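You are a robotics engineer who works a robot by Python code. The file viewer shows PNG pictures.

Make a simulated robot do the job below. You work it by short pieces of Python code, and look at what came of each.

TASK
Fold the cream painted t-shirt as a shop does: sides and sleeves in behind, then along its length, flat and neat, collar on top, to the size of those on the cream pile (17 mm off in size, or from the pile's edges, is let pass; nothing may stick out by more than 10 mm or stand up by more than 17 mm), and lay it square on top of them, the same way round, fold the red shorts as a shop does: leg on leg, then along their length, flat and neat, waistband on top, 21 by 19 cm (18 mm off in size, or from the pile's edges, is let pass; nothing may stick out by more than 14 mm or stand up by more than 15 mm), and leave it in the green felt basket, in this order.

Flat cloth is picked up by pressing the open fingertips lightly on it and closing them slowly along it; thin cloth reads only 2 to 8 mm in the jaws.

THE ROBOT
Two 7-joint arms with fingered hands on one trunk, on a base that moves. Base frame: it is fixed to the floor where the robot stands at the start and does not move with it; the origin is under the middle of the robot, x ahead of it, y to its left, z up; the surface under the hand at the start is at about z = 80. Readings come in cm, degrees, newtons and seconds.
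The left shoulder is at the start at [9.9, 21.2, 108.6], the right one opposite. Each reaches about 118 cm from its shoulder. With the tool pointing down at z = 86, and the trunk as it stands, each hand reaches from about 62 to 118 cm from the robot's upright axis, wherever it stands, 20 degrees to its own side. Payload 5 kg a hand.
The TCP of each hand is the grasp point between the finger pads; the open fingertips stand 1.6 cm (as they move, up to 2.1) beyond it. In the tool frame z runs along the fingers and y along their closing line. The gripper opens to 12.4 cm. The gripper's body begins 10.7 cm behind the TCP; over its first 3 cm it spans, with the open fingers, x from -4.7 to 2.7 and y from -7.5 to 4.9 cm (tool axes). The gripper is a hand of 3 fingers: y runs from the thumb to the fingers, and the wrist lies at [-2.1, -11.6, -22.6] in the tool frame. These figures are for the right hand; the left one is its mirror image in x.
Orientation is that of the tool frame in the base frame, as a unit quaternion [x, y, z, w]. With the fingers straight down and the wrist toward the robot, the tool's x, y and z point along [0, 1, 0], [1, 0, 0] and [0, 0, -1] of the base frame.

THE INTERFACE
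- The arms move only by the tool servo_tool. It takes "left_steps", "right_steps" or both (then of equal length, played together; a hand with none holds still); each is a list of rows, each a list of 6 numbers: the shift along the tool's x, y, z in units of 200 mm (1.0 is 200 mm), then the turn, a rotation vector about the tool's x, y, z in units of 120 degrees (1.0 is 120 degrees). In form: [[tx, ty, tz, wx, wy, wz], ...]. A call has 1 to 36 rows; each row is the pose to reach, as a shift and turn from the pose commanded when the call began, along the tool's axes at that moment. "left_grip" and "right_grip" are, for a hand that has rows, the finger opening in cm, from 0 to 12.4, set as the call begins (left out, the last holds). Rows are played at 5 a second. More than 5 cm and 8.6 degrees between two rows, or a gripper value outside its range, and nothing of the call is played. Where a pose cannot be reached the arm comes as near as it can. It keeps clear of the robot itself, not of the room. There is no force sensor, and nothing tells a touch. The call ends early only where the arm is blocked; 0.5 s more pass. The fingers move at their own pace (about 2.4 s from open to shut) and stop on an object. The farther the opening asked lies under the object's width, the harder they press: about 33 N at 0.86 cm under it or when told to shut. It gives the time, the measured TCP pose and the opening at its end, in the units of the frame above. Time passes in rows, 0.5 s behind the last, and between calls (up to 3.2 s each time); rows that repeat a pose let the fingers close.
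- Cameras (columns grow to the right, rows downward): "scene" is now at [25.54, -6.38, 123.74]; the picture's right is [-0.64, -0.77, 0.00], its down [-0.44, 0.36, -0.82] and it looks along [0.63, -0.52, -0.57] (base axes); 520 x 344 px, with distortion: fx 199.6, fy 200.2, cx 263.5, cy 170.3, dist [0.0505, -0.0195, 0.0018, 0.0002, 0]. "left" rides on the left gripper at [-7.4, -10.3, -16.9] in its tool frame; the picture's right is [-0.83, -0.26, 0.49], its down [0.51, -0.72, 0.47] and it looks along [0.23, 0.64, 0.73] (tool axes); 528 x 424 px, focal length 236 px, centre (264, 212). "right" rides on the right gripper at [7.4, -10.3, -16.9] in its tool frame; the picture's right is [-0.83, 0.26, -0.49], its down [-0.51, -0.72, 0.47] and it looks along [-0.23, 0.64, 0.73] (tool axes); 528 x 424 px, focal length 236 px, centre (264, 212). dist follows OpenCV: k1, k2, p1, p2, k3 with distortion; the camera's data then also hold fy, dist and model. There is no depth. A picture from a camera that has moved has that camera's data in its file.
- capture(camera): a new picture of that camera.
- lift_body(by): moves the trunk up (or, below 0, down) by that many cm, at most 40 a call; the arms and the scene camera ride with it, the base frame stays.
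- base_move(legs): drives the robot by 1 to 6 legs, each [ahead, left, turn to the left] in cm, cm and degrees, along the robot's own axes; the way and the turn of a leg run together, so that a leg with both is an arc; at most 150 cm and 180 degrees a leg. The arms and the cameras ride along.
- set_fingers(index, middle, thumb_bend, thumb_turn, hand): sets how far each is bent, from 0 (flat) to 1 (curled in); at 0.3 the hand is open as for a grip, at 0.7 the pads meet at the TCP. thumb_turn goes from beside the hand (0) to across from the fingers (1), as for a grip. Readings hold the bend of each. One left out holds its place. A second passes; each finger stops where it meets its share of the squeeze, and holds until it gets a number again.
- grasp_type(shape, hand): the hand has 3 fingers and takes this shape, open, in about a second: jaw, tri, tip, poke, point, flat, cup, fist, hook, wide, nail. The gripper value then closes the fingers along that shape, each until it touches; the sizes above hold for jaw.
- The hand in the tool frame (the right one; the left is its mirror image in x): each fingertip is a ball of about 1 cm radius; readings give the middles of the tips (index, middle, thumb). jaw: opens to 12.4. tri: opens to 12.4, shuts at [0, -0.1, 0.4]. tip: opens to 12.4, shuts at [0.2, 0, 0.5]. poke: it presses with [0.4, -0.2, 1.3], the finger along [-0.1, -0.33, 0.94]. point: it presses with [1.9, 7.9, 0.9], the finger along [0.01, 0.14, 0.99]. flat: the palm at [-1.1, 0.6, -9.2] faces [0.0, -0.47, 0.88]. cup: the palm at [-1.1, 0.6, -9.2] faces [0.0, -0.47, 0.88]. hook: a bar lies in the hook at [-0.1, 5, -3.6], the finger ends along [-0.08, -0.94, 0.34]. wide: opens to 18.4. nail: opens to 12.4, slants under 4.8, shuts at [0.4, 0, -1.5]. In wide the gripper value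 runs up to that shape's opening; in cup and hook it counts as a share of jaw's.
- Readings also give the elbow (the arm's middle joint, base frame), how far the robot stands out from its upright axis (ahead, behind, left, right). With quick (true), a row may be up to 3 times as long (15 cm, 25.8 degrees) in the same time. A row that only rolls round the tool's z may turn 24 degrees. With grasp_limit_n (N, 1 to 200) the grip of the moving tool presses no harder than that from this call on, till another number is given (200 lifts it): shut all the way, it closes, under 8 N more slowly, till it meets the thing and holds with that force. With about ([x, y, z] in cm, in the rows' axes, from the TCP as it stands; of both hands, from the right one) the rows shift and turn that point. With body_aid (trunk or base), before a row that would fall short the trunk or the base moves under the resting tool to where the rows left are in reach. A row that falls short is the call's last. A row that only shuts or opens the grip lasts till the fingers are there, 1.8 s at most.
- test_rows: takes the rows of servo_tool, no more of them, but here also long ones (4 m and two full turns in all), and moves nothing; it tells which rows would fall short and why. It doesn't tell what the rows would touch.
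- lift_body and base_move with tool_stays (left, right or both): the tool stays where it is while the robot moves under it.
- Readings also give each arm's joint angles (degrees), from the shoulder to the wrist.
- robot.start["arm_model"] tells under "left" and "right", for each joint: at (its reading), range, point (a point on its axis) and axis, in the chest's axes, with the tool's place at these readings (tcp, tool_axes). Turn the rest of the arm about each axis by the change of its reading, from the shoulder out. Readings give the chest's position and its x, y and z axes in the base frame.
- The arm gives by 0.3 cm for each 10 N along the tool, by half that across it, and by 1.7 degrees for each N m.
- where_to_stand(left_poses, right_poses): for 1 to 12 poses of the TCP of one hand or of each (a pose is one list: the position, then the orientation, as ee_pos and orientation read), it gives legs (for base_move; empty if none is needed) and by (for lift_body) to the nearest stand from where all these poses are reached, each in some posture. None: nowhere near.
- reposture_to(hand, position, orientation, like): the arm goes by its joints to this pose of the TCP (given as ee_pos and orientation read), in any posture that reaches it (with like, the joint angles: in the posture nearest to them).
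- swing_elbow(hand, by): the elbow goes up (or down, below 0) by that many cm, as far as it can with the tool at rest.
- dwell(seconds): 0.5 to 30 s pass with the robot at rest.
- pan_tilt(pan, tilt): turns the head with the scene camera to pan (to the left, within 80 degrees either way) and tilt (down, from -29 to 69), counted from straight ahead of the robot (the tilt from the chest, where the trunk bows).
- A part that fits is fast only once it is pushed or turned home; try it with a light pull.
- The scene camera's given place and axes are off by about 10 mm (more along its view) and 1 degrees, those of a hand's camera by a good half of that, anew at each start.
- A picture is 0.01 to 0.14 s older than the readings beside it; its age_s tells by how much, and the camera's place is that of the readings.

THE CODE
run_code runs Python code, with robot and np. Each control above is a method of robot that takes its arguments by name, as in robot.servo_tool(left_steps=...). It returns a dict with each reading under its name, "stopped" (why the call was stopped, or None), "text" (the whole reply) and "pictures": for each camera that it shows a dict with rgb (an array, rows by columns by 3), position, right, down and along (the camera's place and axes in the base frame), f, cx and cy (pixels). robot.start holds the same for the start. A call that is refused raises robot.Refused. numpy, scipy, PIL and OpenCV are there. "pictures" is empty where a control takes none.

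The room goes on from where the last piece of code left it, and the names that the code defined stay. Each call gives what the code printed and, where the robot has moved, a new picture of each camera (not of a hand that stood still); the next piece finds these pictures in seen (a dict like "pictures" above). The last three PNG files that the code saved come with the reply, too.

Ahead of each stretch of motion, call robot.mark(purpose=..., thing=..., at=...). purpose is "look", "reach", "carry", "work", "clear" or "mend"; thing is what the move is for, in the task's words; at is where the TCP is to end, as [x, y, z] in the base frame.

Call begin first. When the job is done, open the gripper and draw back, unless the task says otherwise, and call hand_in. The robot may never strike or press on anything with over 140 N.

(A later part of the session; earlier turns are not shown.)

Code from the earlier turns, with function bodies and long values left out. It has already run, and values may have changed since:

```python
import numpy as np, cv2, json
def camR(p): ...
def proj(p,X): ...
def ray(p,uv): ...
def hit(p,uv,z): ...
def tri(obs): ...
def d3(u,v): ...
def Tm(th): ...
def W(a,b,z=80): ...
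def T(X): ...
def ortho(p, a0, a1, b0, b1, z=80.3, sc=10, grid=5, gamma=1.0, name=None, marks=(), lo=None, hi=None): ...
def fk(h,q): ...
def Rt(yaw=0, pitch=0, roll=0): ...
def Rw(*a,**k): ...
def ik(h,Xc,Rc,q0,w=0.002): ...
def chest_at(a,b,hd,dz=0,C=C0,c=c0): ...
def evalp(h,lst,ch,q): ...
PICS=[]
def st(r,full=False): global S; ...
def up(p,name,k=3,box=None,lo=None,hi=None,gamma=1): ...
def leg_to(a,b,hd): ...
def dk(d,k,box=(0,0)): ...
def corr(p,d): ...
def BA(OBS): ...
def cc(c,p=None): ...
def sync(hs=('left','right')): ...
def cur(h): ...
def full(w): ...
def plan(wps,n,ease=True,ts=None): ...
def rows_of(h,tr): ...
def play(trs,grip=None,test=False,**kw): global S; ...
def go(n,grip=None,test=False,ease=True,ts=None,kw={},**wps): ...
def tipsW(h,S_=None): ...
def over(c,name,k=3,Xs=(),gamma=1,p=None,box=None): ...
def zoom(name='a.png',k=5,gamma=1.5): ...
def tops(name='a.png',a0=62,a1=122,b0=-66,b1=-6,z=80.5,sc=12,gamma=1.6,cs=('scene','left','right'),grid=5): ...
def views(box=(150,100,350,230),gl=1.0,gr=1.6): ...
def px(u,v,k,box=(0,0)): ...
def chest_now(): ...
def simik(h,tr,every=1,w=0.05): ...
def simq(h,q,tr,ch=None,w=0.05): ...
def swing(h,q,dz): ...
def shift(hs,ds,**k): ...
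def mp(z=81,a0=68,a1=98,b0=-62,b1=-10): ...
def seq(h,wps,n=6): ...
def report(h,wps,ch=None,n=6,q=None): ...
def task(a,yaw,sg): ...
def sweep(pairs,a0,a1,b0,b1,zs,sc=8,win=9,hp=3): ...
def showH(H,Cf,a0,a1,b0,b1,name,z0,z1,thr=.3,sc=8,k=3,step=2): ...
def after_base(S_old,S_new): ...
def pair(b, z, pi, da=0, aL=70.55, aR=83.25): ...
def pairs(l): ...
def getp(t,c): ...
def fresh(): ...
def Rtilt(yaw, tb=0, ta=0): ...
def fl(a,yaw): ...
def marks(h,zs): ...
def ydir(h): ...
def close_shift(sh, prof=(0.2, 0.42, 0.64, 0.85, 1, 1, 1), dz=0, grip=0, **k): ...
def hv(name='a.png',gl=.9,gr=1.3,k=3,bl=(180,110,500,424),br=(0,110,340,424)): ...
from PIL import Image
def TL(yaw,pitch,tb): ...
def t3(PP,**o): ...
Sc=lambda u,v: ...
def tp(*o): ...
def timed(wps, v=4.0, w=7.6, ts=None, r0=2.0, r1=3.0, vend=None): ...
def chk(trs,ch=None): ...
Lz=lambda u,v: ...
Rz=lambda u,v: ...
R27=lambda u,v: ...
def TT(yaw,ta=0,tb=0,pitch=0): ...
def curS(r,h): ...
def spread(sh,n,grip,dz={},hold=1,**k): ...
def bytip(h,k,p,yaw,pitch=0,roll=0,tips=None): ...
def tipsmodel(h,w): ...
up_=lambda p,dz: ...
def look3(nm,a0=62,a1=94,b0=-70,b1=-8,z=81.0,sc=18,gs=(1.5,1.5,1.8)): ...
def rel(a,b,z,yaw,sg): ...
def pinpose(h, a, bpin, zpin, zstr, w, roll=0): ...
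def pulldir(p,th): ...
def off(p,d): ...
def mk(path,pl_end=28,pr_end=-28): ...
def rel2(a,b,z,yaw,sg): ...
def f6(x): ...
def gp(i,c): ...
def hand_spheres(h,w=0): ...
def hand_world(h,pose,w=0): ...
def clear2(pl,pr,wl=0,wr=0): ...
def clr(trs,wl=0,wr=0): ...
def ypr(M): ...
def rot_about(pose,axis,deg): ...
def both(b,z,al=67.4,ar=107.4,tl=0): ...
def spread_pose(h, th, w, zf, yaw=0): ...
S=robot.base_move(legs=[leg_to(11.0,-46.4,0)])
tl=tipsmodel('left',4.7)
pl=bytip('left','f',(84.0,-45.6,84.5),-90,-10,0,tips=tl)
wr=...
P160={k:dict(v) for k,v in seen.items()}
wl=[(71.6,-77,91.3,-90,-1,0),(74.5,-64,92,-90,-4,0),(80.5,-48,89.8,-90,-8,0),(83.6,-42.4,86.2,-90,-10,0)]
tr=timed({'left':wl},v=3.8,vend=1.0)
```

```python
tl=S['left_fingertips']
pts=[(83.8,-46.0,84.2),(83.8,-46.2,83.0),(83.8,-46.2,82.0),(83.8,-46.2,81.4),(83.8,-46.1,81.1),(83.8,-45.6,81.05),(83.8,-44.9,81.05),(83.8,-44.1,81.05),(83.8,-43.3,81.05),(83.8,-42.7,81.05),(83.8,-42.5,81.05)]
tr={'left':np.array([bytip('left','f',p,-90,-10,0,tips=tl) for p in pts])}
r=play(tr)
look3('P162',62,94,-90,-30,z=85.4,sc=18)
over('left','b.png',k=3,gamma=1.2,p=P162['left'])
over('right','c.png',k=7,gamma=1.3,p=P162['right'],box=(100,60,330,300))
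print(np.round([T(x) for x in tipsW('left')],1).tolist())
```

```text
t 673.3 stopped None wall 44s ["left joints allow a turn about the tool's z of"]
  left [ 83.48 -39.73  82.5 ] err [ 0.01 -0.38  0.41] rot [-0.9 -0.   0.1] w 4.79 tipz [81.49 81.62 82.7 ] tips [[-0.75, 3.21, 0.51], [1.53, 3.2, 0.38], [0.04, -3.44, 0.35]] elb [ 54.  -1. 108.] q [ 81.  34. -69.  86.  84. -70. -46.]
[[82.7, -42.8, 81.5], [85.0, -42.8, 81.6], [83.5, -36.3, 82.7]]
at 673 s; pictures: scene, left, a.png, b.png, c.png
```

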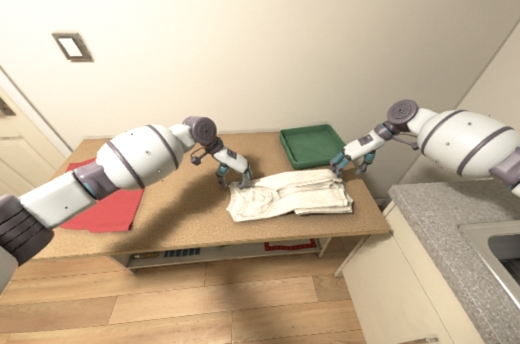

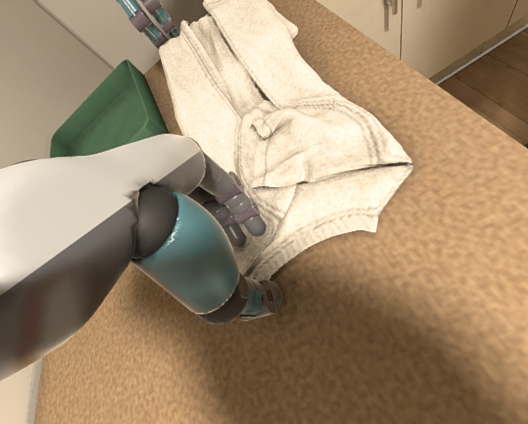

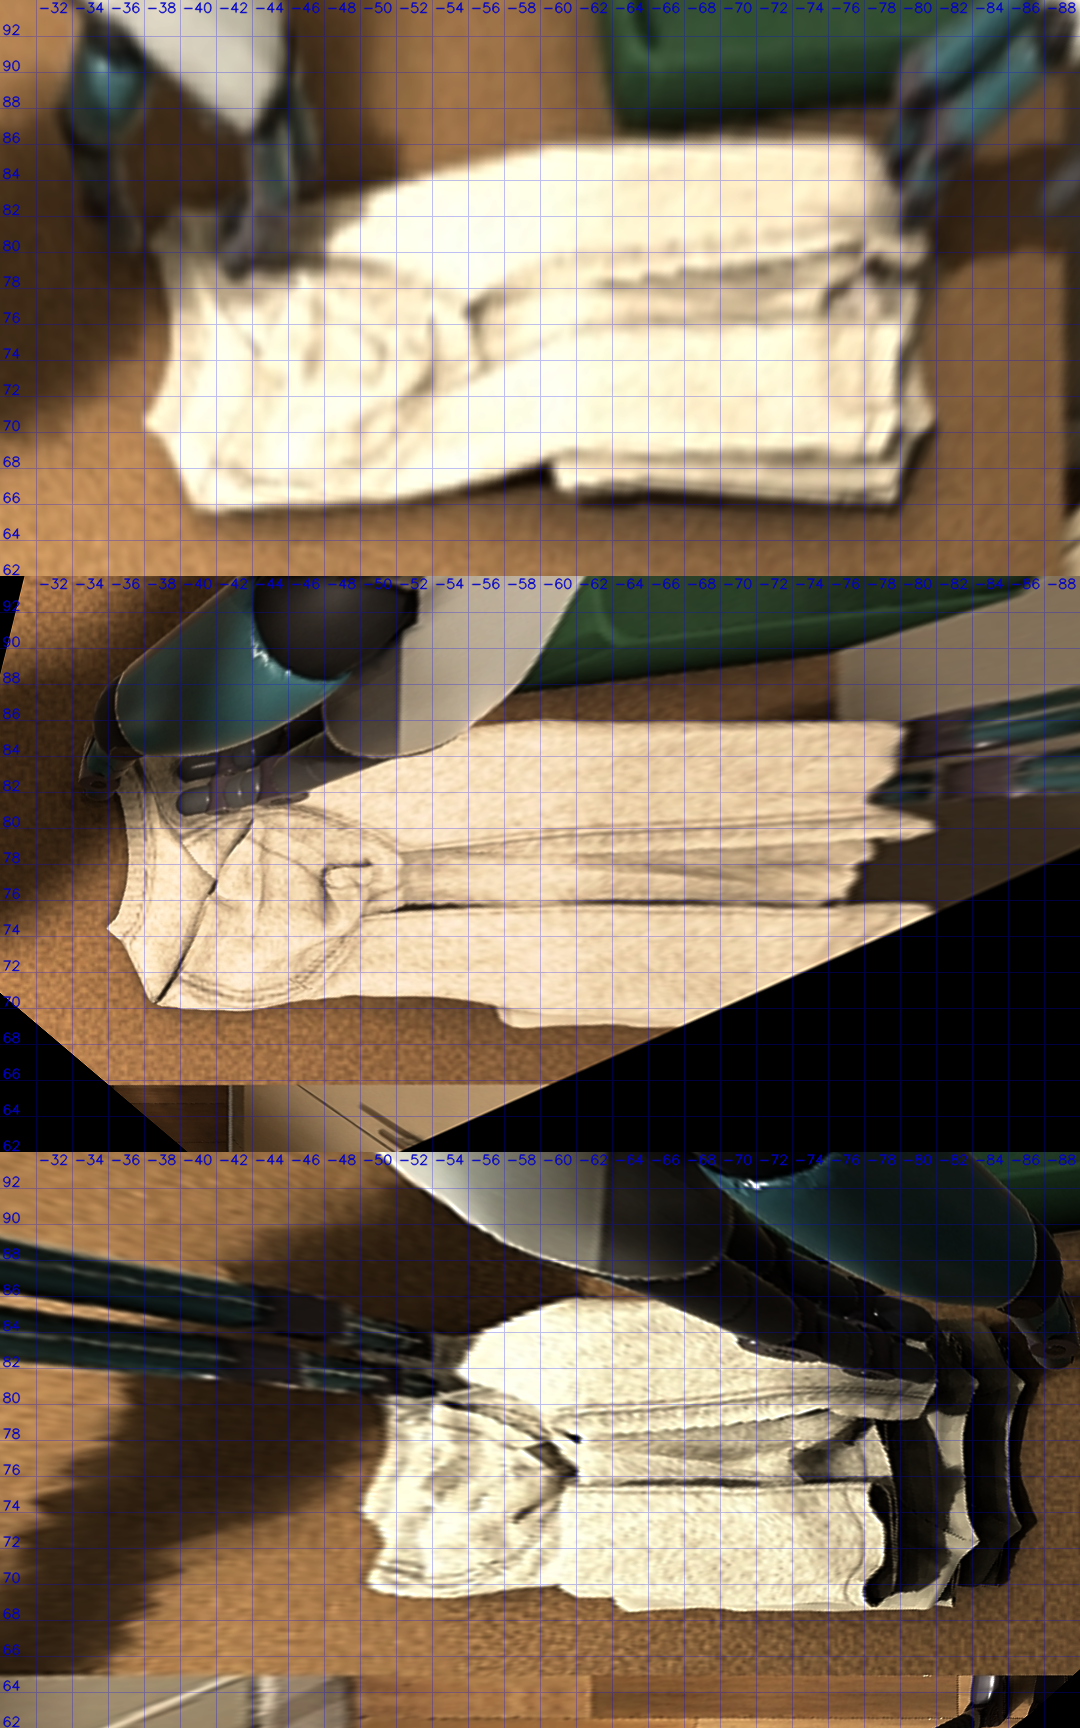

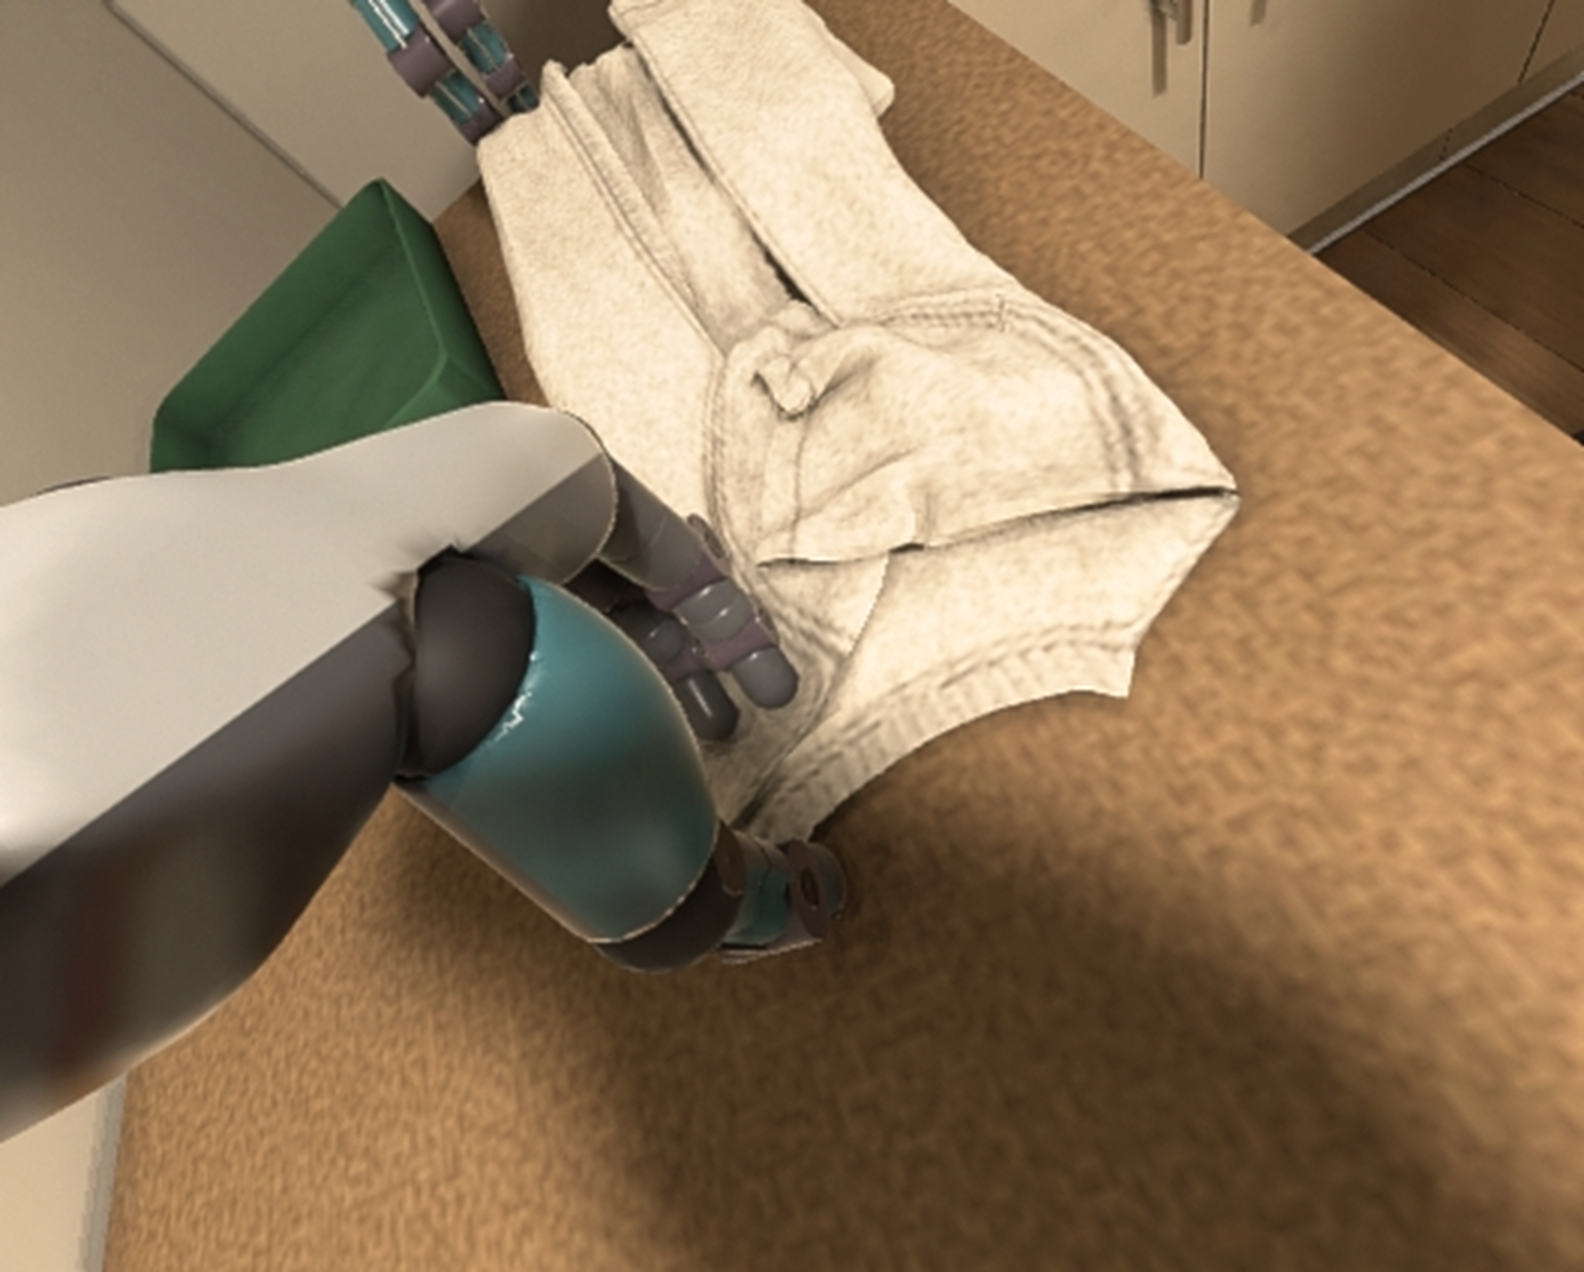

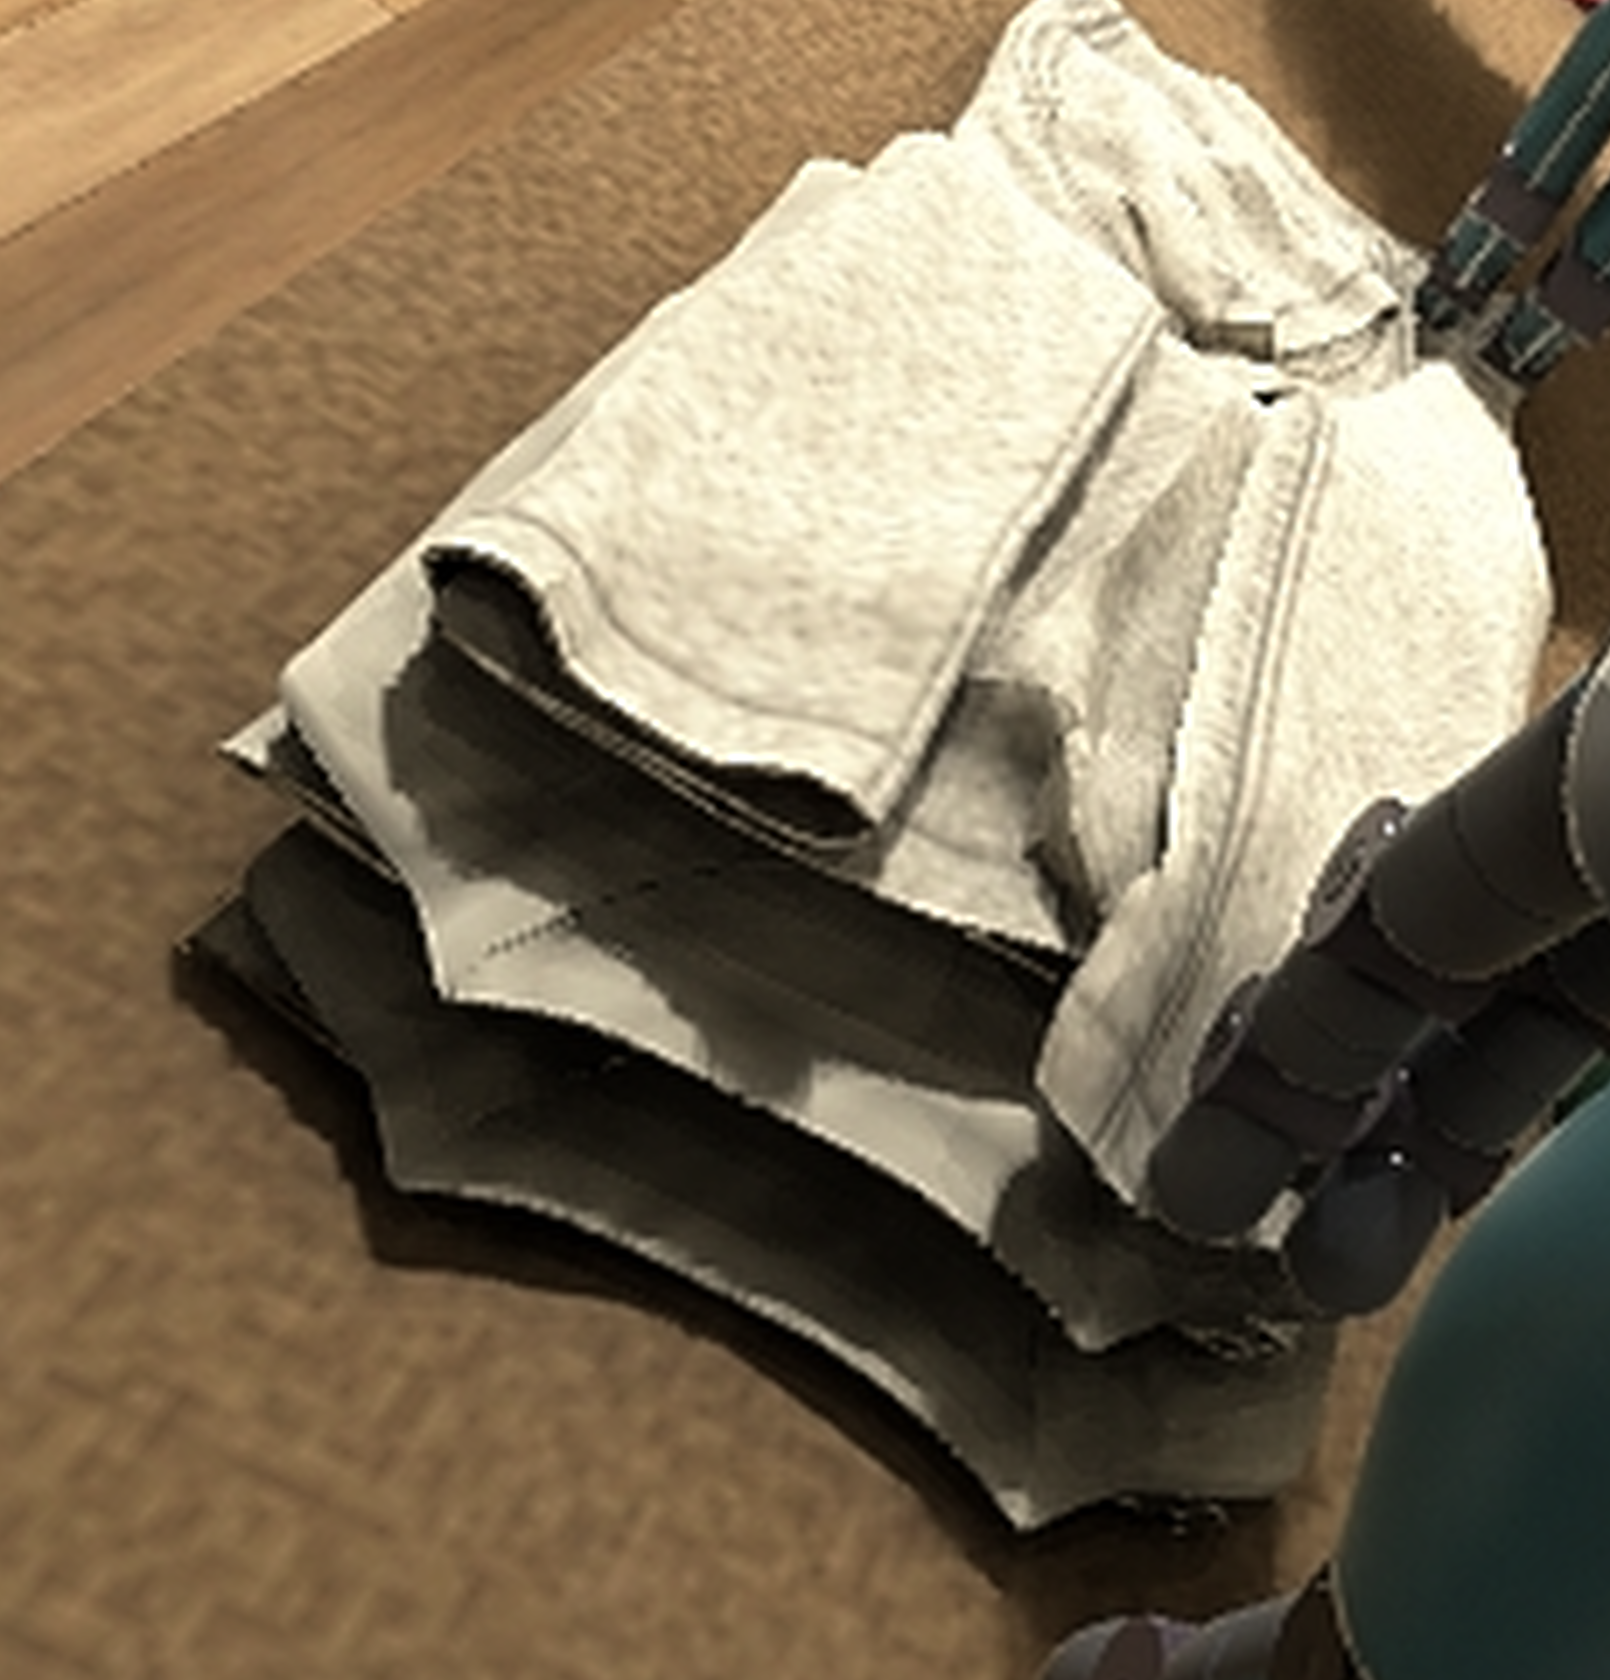

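```python
robot.mark(purpose="clear",thing="cream painted t-shirt",at=[float(x) for x in W(83.5,-82.5,90)])
L0=cur('left')
wl=[(L0[0],L0[1]-.3,83.3,-90,-10,0),(L0[0]-.5,L0[1]-.5,86.5,-90,-8,0)]
wr=[(82.9,-84.6,87.2,90,1,0),(83.6,-83.5,90,90,12,0)]
tr=timed({'left':wl,'right':wr},v=1.3,w=4,r0=1.5,r1=1.5)
chk(tr)
r=play(tr)
look3('P163',62,94,-90,-30,z=85.4,sc=18)
over('left','b.png',k=3,gamma=1.2,p=P163['left'])
over('right','c.png',k=8,gamma=1.1,p=P163['right'],box=(100,120,320,330))
```

```text
left 6 rows; maxstep 1.0 |q6|min 71.0 err 0.0 marg 43.0 end [ 83.  35. -68.  89.  85. -72. -44.] elb [ 54.  -0. 109.]
right 6 rows; maxstep 3.0 |q6|min 75.0 err 0.0 marg 37.0 end [ 77.  57. -57.  74. 120. -78. -84.] elb [  42. -106.  113.]
t 675.0 stopped None wall 16s ["left joints allow a turn about the tool's z of", "right joints allow a turn about the tool's z of"]
  left [ 83.03 -39.93  86.56] err [ 0.06 -0.09  0.06] rot [-0.   0.1  0.2] w 4.7 tipz [85.66 85.61 86.69] tips [[-0.77, 3.24, 0.45], [1.5, 3.37, 0.49], [0.04, -3.44, 0.35]] elb [ 54.  -0. 109.] q [ 82.  35. -67.  90.  85. -72. -44.]
  right [ 83.83 -83.54  90.18] err [ 0.23 -0.04  0.18] rot [ 0.1  0.3 -0.3] w 5.51 tipz [90.46 90.55 89.03] tips [[0.88, 3.65, 0.49], [-1.52, 3.72, 0.4], [0.0, -3.72, 0.39]] elb [  42. -106.  113.] q [ 77.  56. -56.  74. 120. -79. -84.]
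at 675 s; pictures: scene, right, left, a.png, b.png, c.png
```

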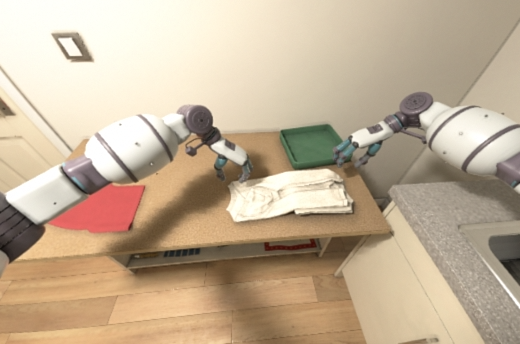

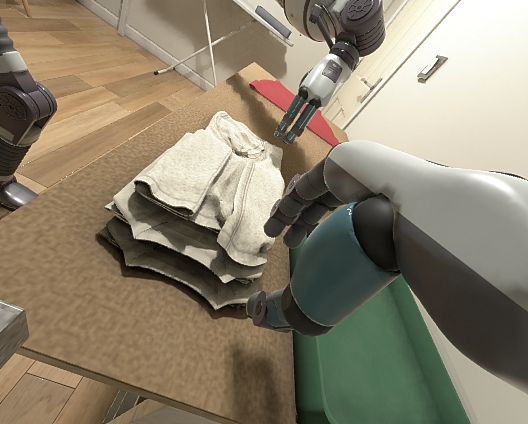

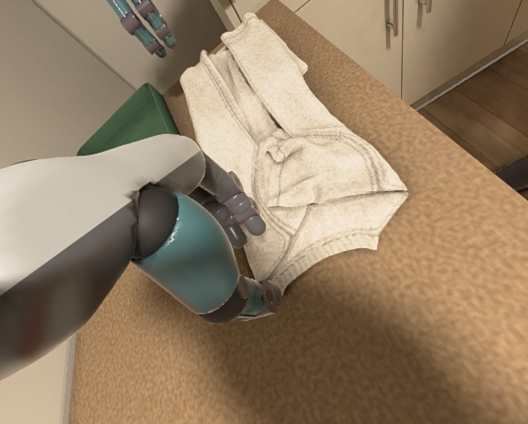

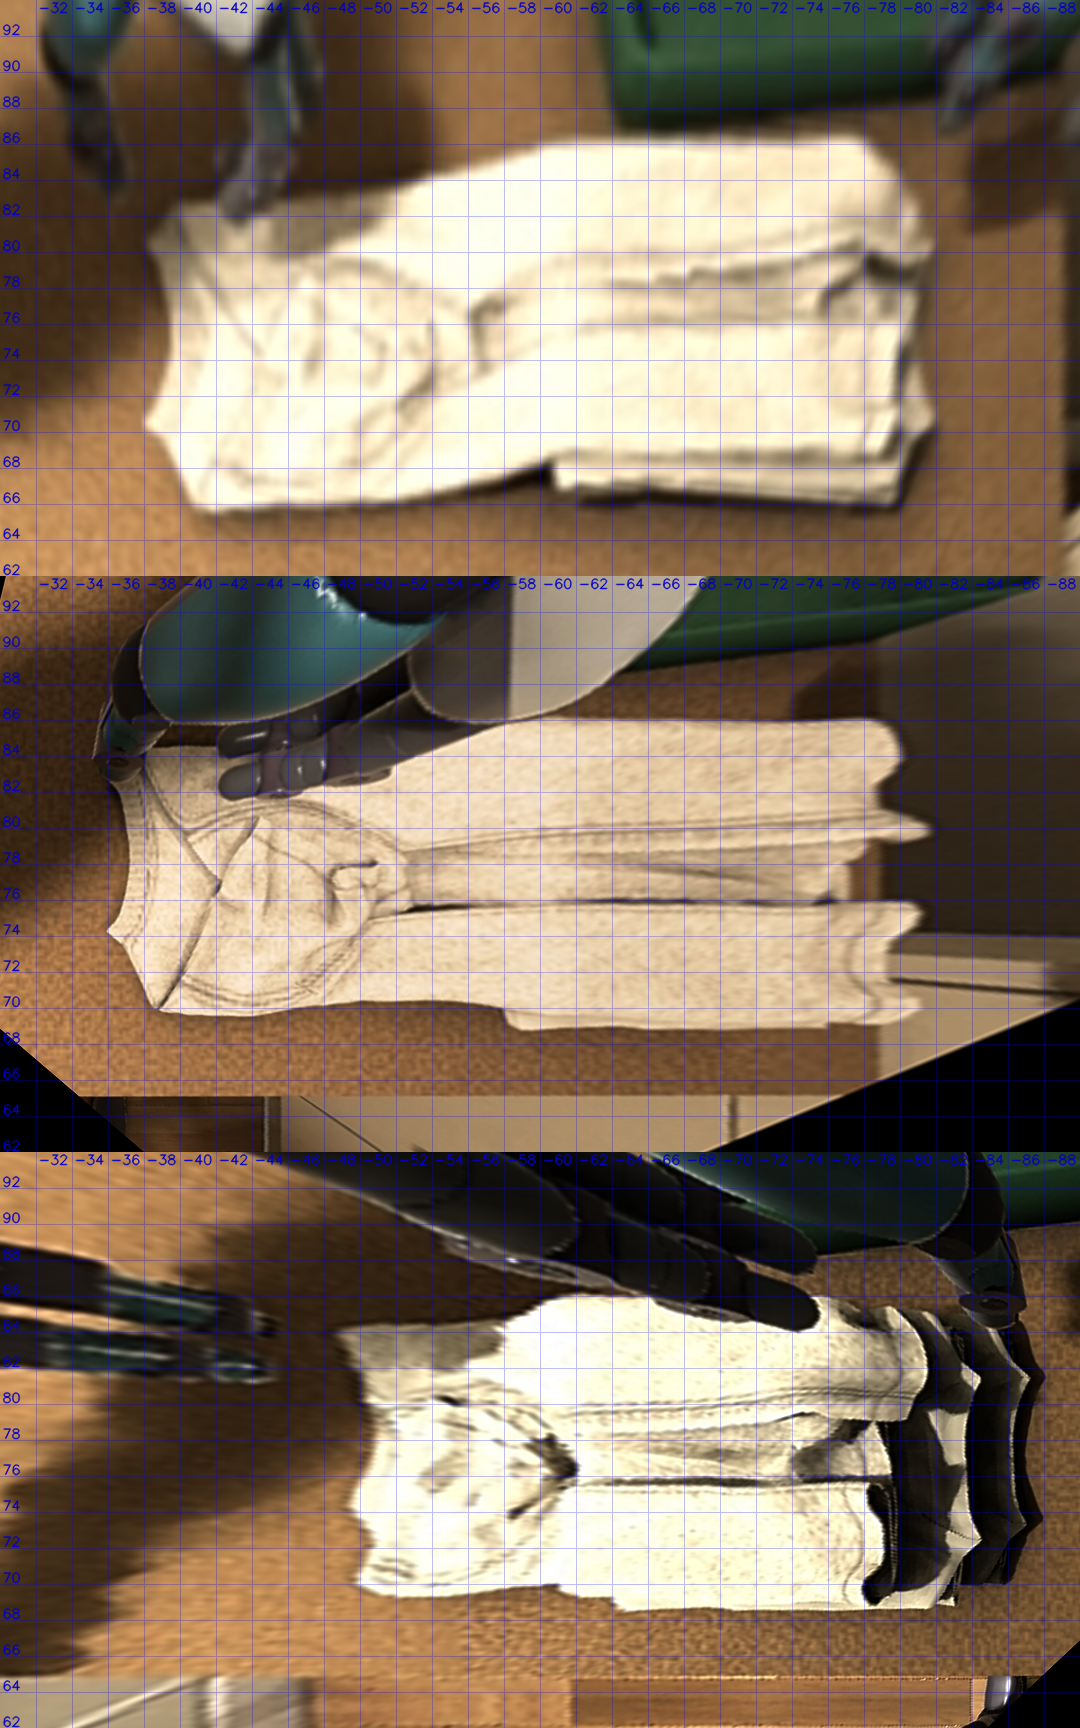

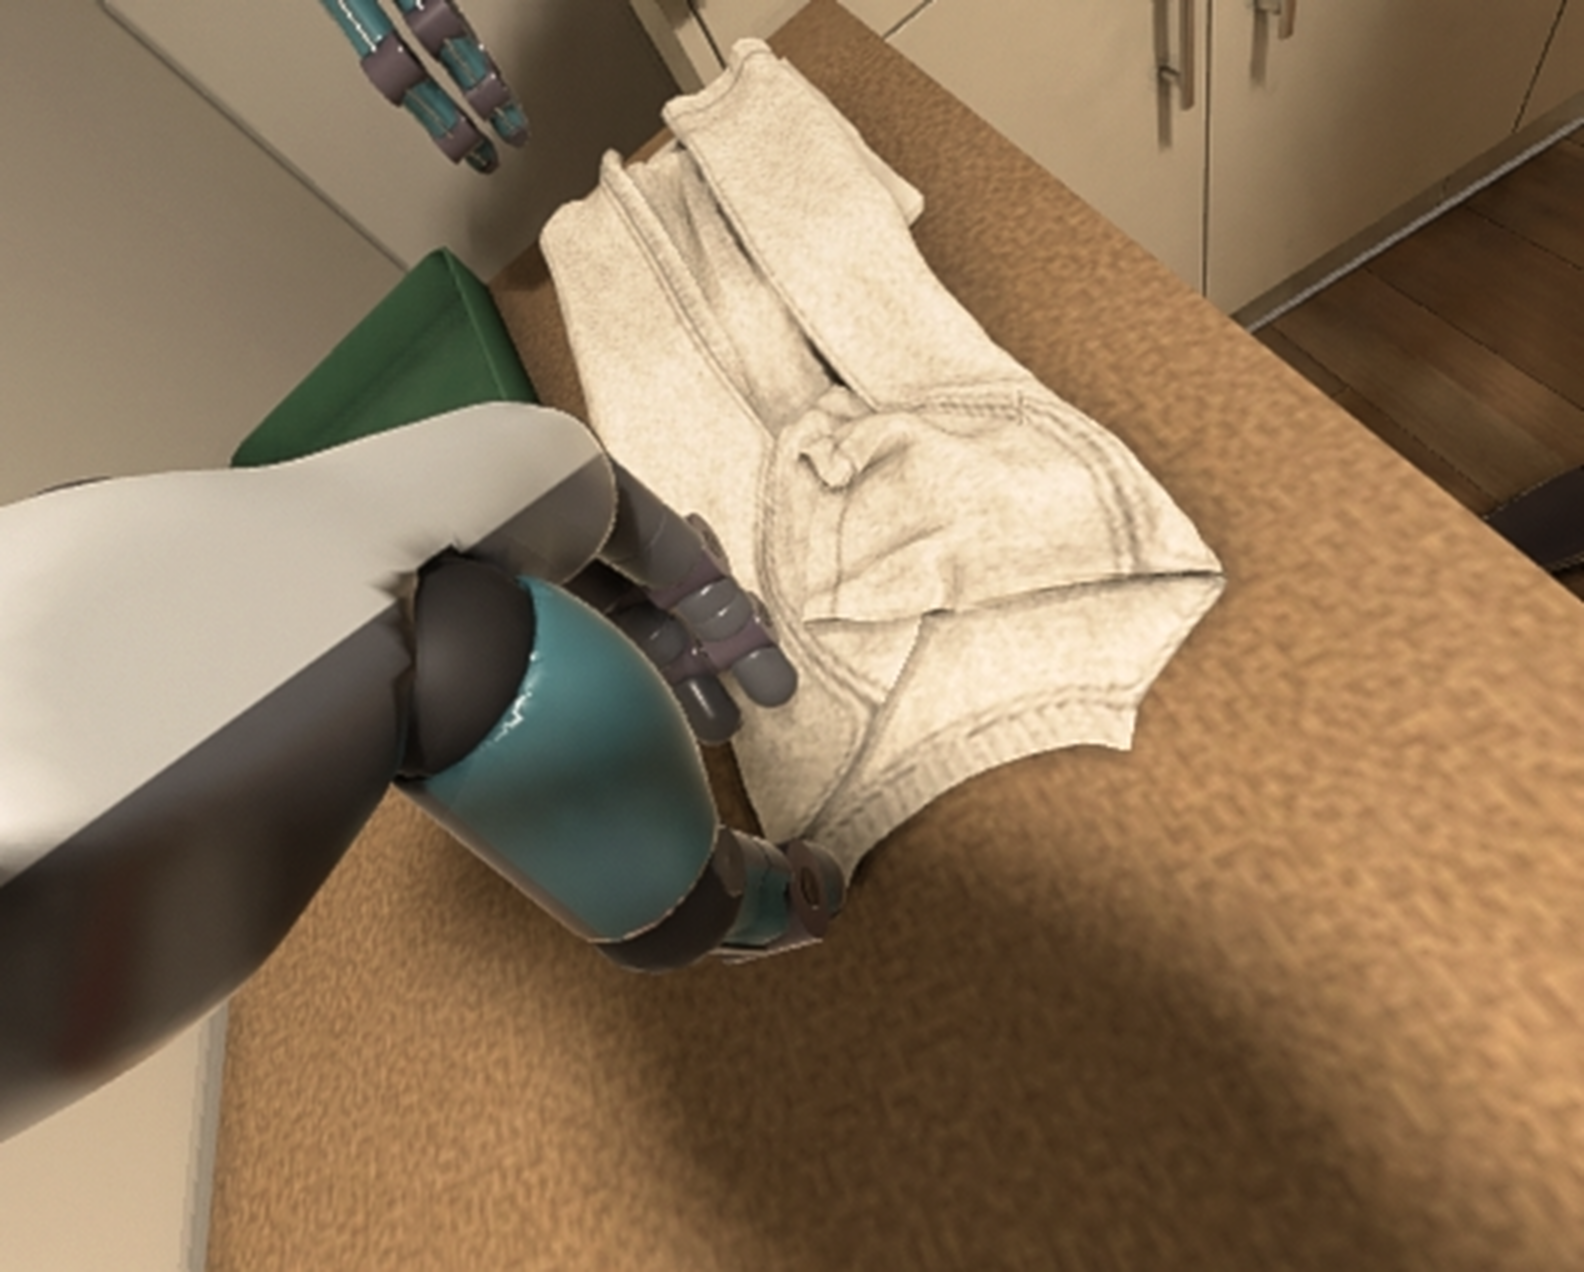

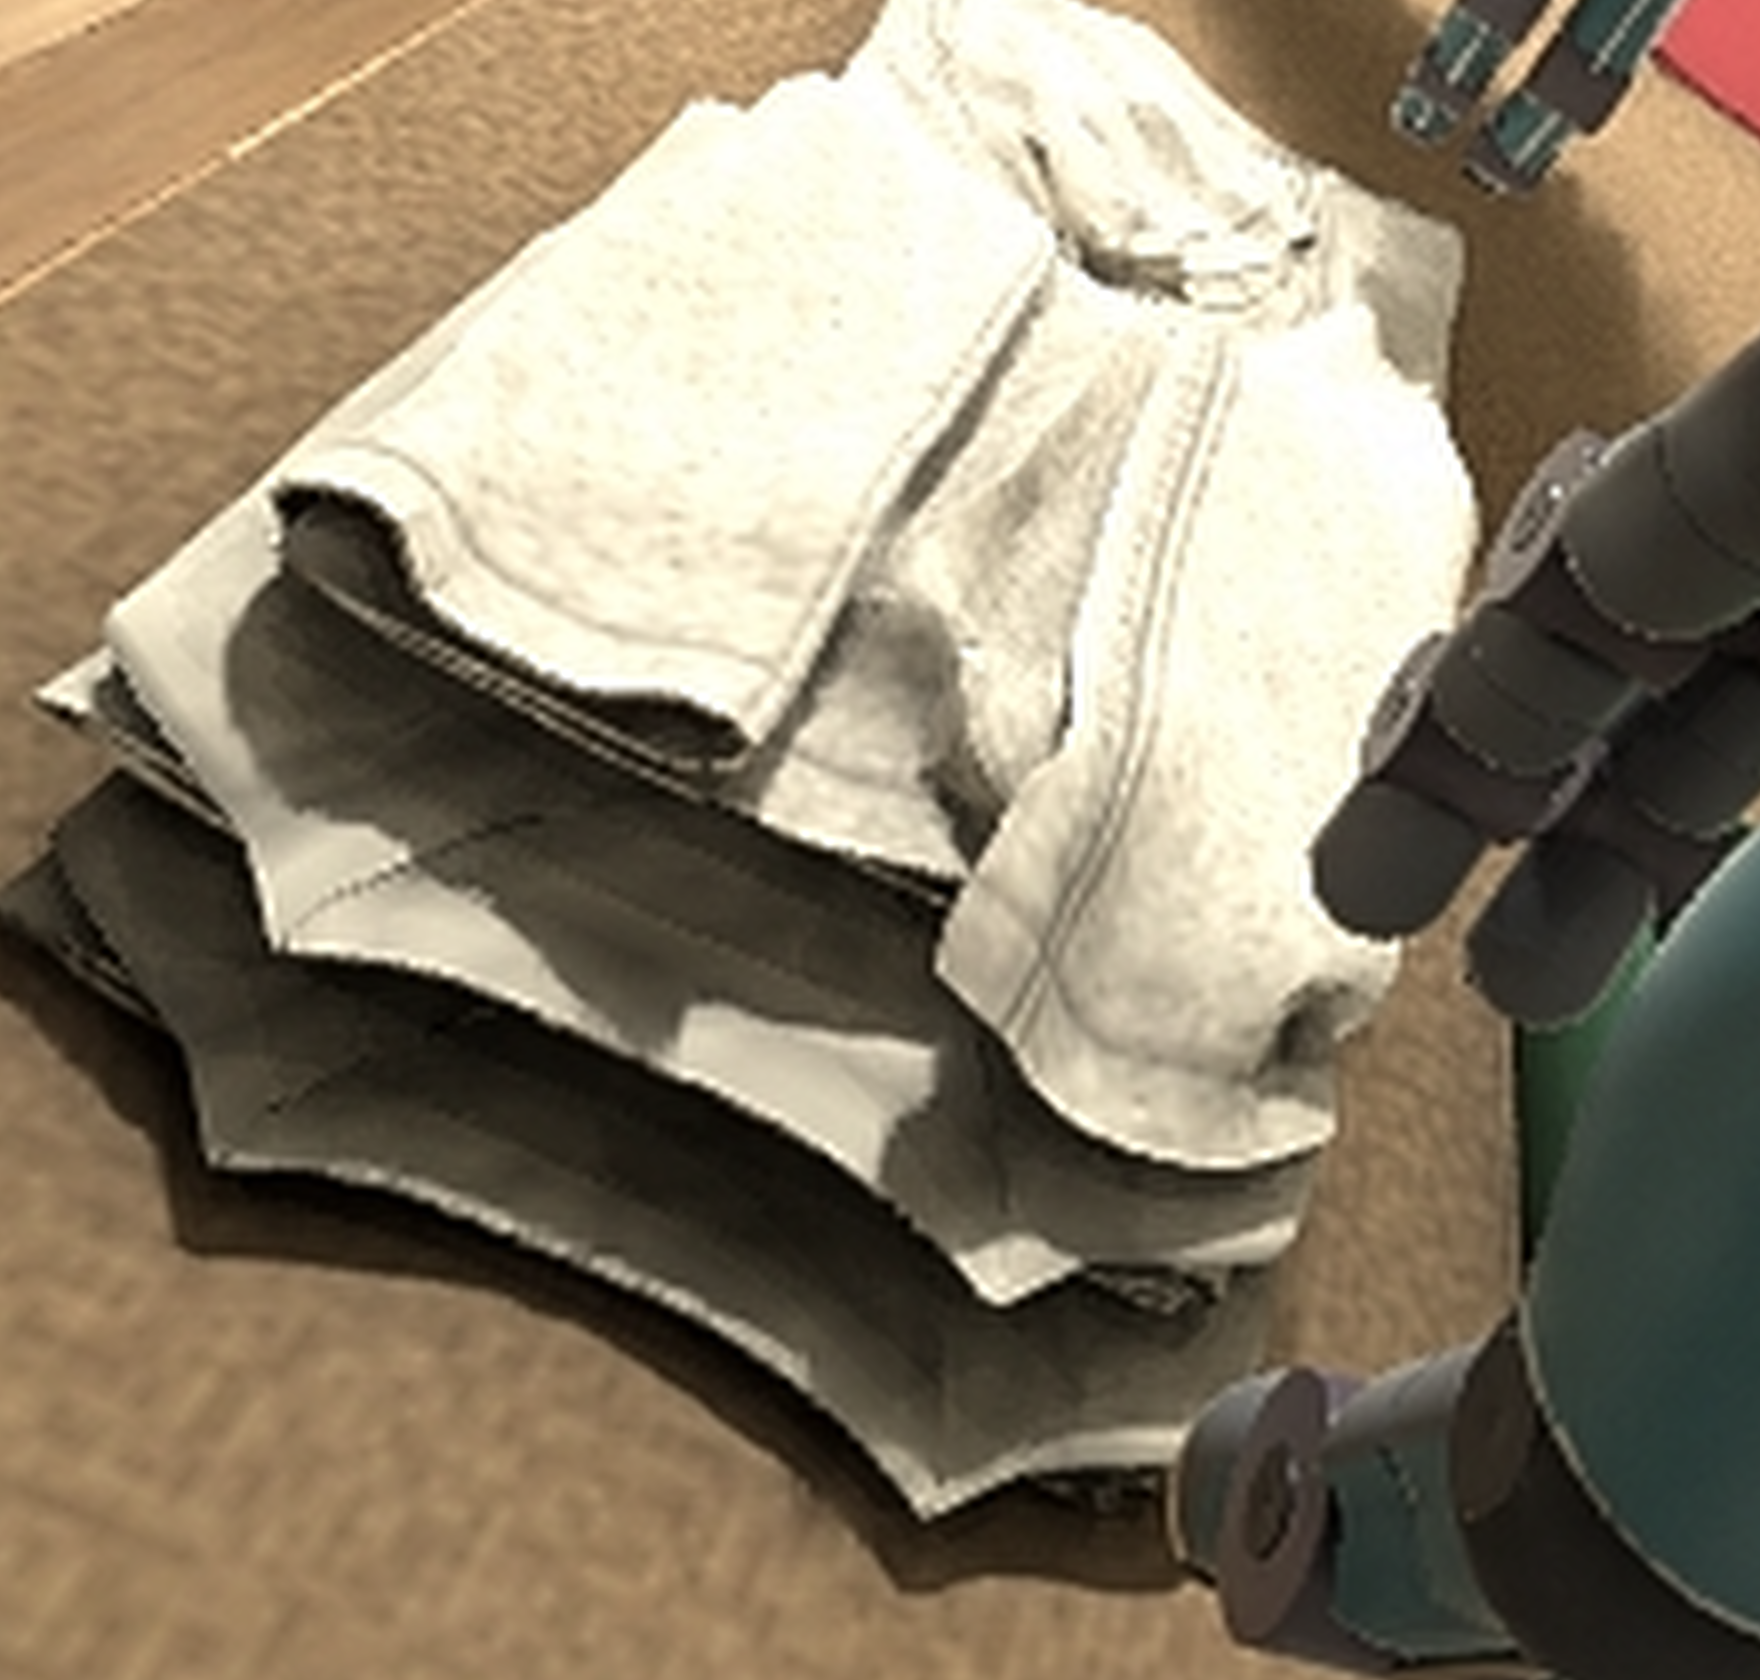

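```python
cams=[cc('left',P162['left']),cc('left',P163['left'])]
H,Cf=sweep(cams,66,88,-64,-34,np.arange(80,87.01,.1),sc=8,win=11,hp=3)
showH(H,Cf,66,88,-64,-34,'c.png',80,86,thr=.35,sc=8,k=5,step=1.5)
ims=[ortho(cc(c,P163[c]),64,90,-62,-32,z=81.2,sc=30,grid=2,gamma=g) for c,g in (('left',1.6),('scene',2.2))]
Image.fromarray(np.hstack(ims)).save('a.png')
```

```text
at 675 s; pictures: c.png, a.png
```

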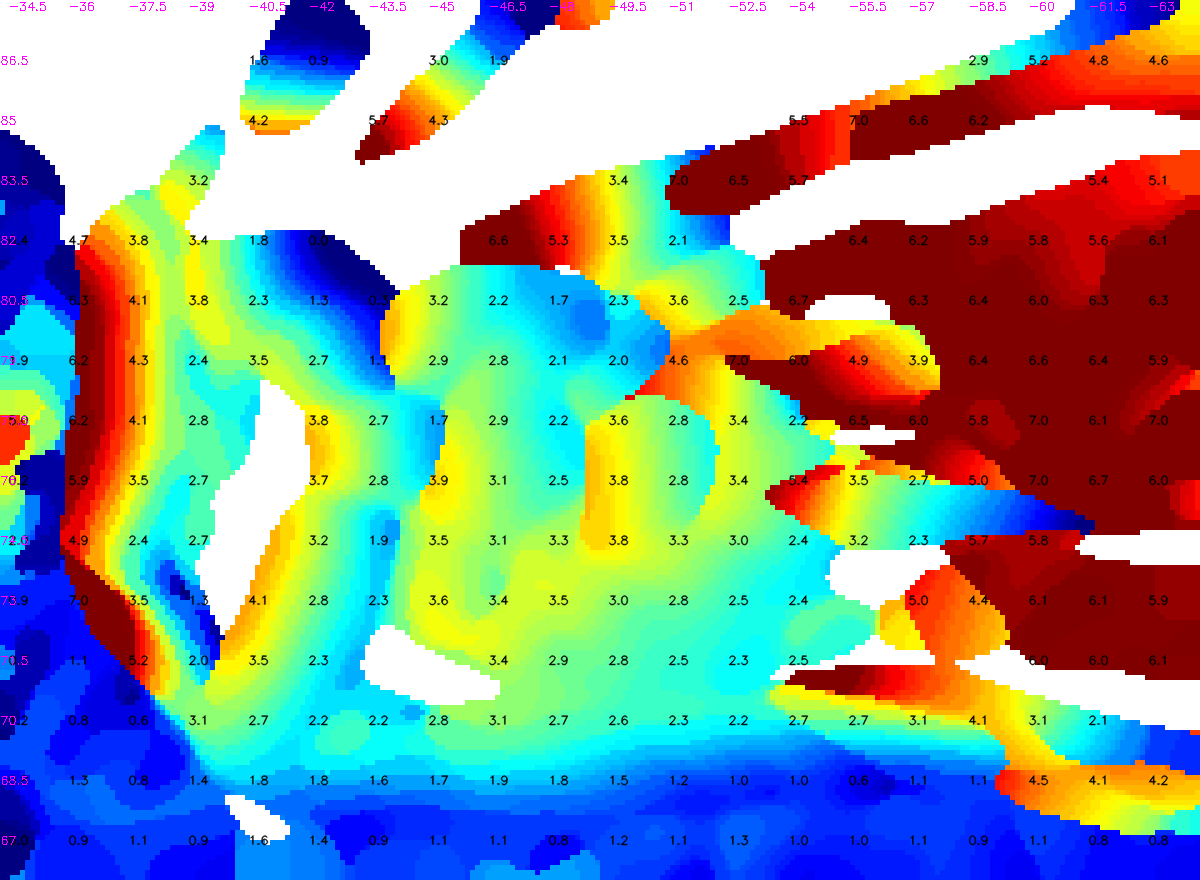

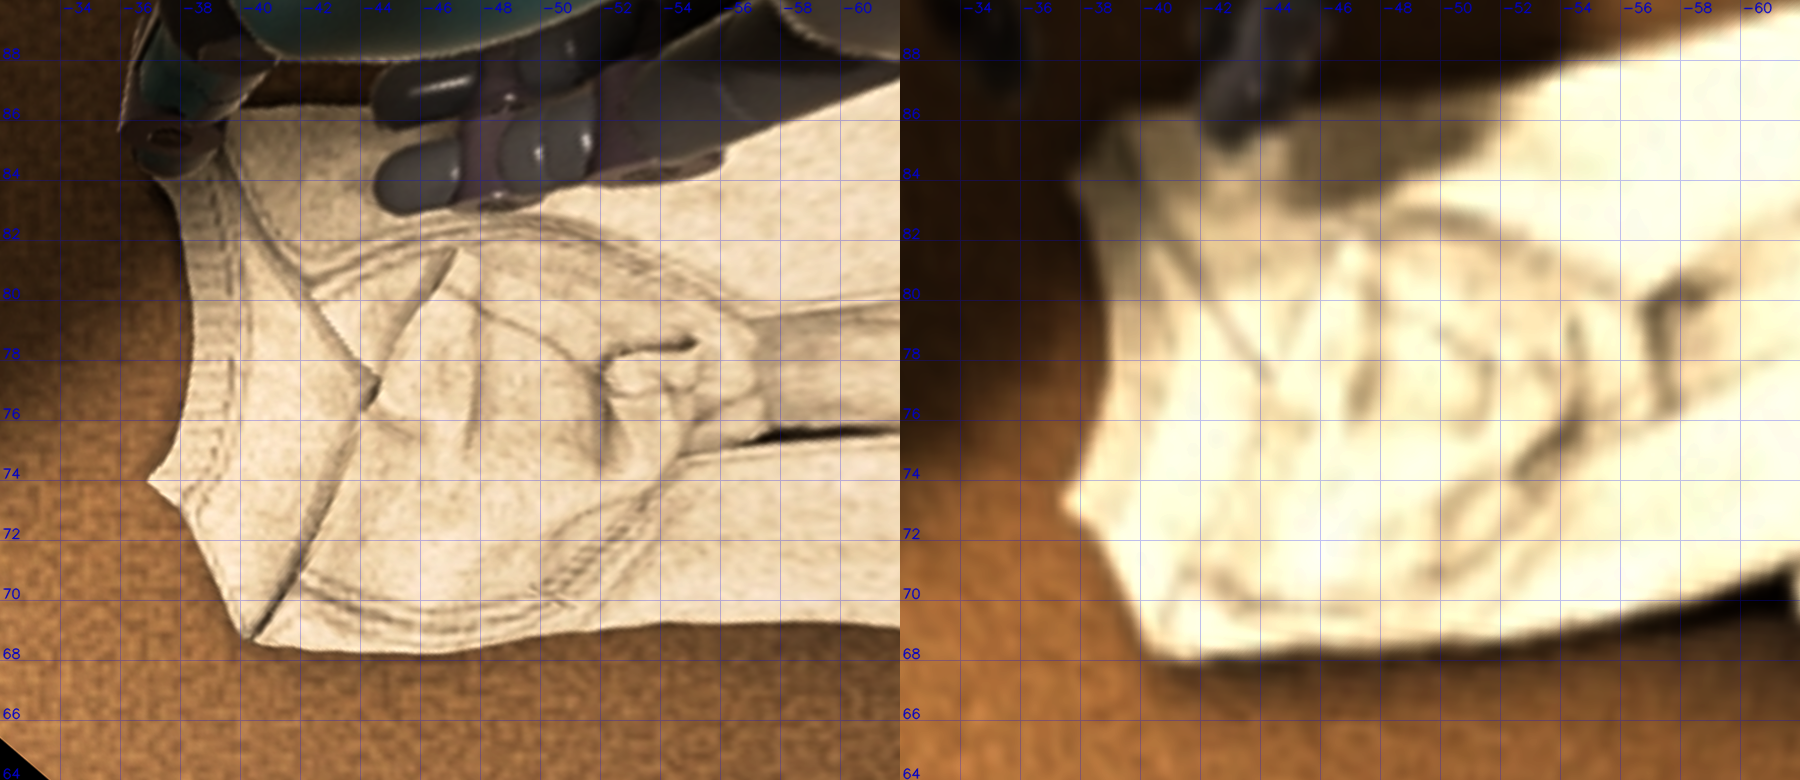

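```python
def pic(i,c):
    return [p for (j,cc_,p) in PICS if j==i and cc_==c][-1]
rows=[]
for i in (116,118,120):
    rows.append(np.hstack([cv2.resize(over(c,None,k=2,gamma=1.2,p=pic(i,c),box=bx),(660,560)) for c,bx in (('scene',(215,120,385,264)),('left',(60,90,460,424)),('right',(40,60,440,400)))]))
Image.fromarray(np.vstack(rows)).save('a.png')
rows=[]
for i in (121,122,125):
    rows.append(np.hstack([cv2.resize(over(c,None,k=2,gamma=1.2,p=pic(i,c),box=bx),(660,560)) for c,bx in (('scene',(215,120,385,264)),('left',(60,90,460,424)),('right',(40,60,440,400)))]))
Image.fromarray(np.vstack(rows)).save('b.png')
ims=[ortho(cc('scene',pic(116,'scene')),62,92,-90,-32,z=81,sc=16,grid=2,gamma=1.3),ortho(cc('right',pic(122,'right')),62,92,-90,-32,z=87,sc=16,grid=2,gamma=1.3),ortho(cc('right',pic(125,'right')),62,92,-90,-32,z=86.5,sc=16,grid=2,gamma=1.3),ortho(cc('left',pic(125,'left')),62,92,-90,-32,z=86.5,sc=16,grid=2,gamma=1.3)]
Image.fromarray(np.vstack([np.hstack(ims[:2]),np.hstack(ims[2:])])).save('c.png')
```

```text
Traceback (most recent call last):
  File "code335", line 5, in <module>
    rows.append(np.hstack([cv2.resize(over(c,None,k=2,gamma=1.2,p=pic(i,c),box=bx),(660,560)) for c,bx in (('scene',(215,120,385,264)),('left',(60,90,460,424)),('right',(40,60,440,400)))]))
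                                                                  ~~~^^^^^
  File "code335", line 2, in pic
    return [p for (j,cc_,p) in PICS if j==i and cc_==c][-1]
           ~~~~~~~~~~~~~~~~~~~~~~~~~~~~~~~~~~~~~~~~~~~~^^^^
IndexError: list index out of range
at 675 s; pictures: none, as the robot has not moved
```

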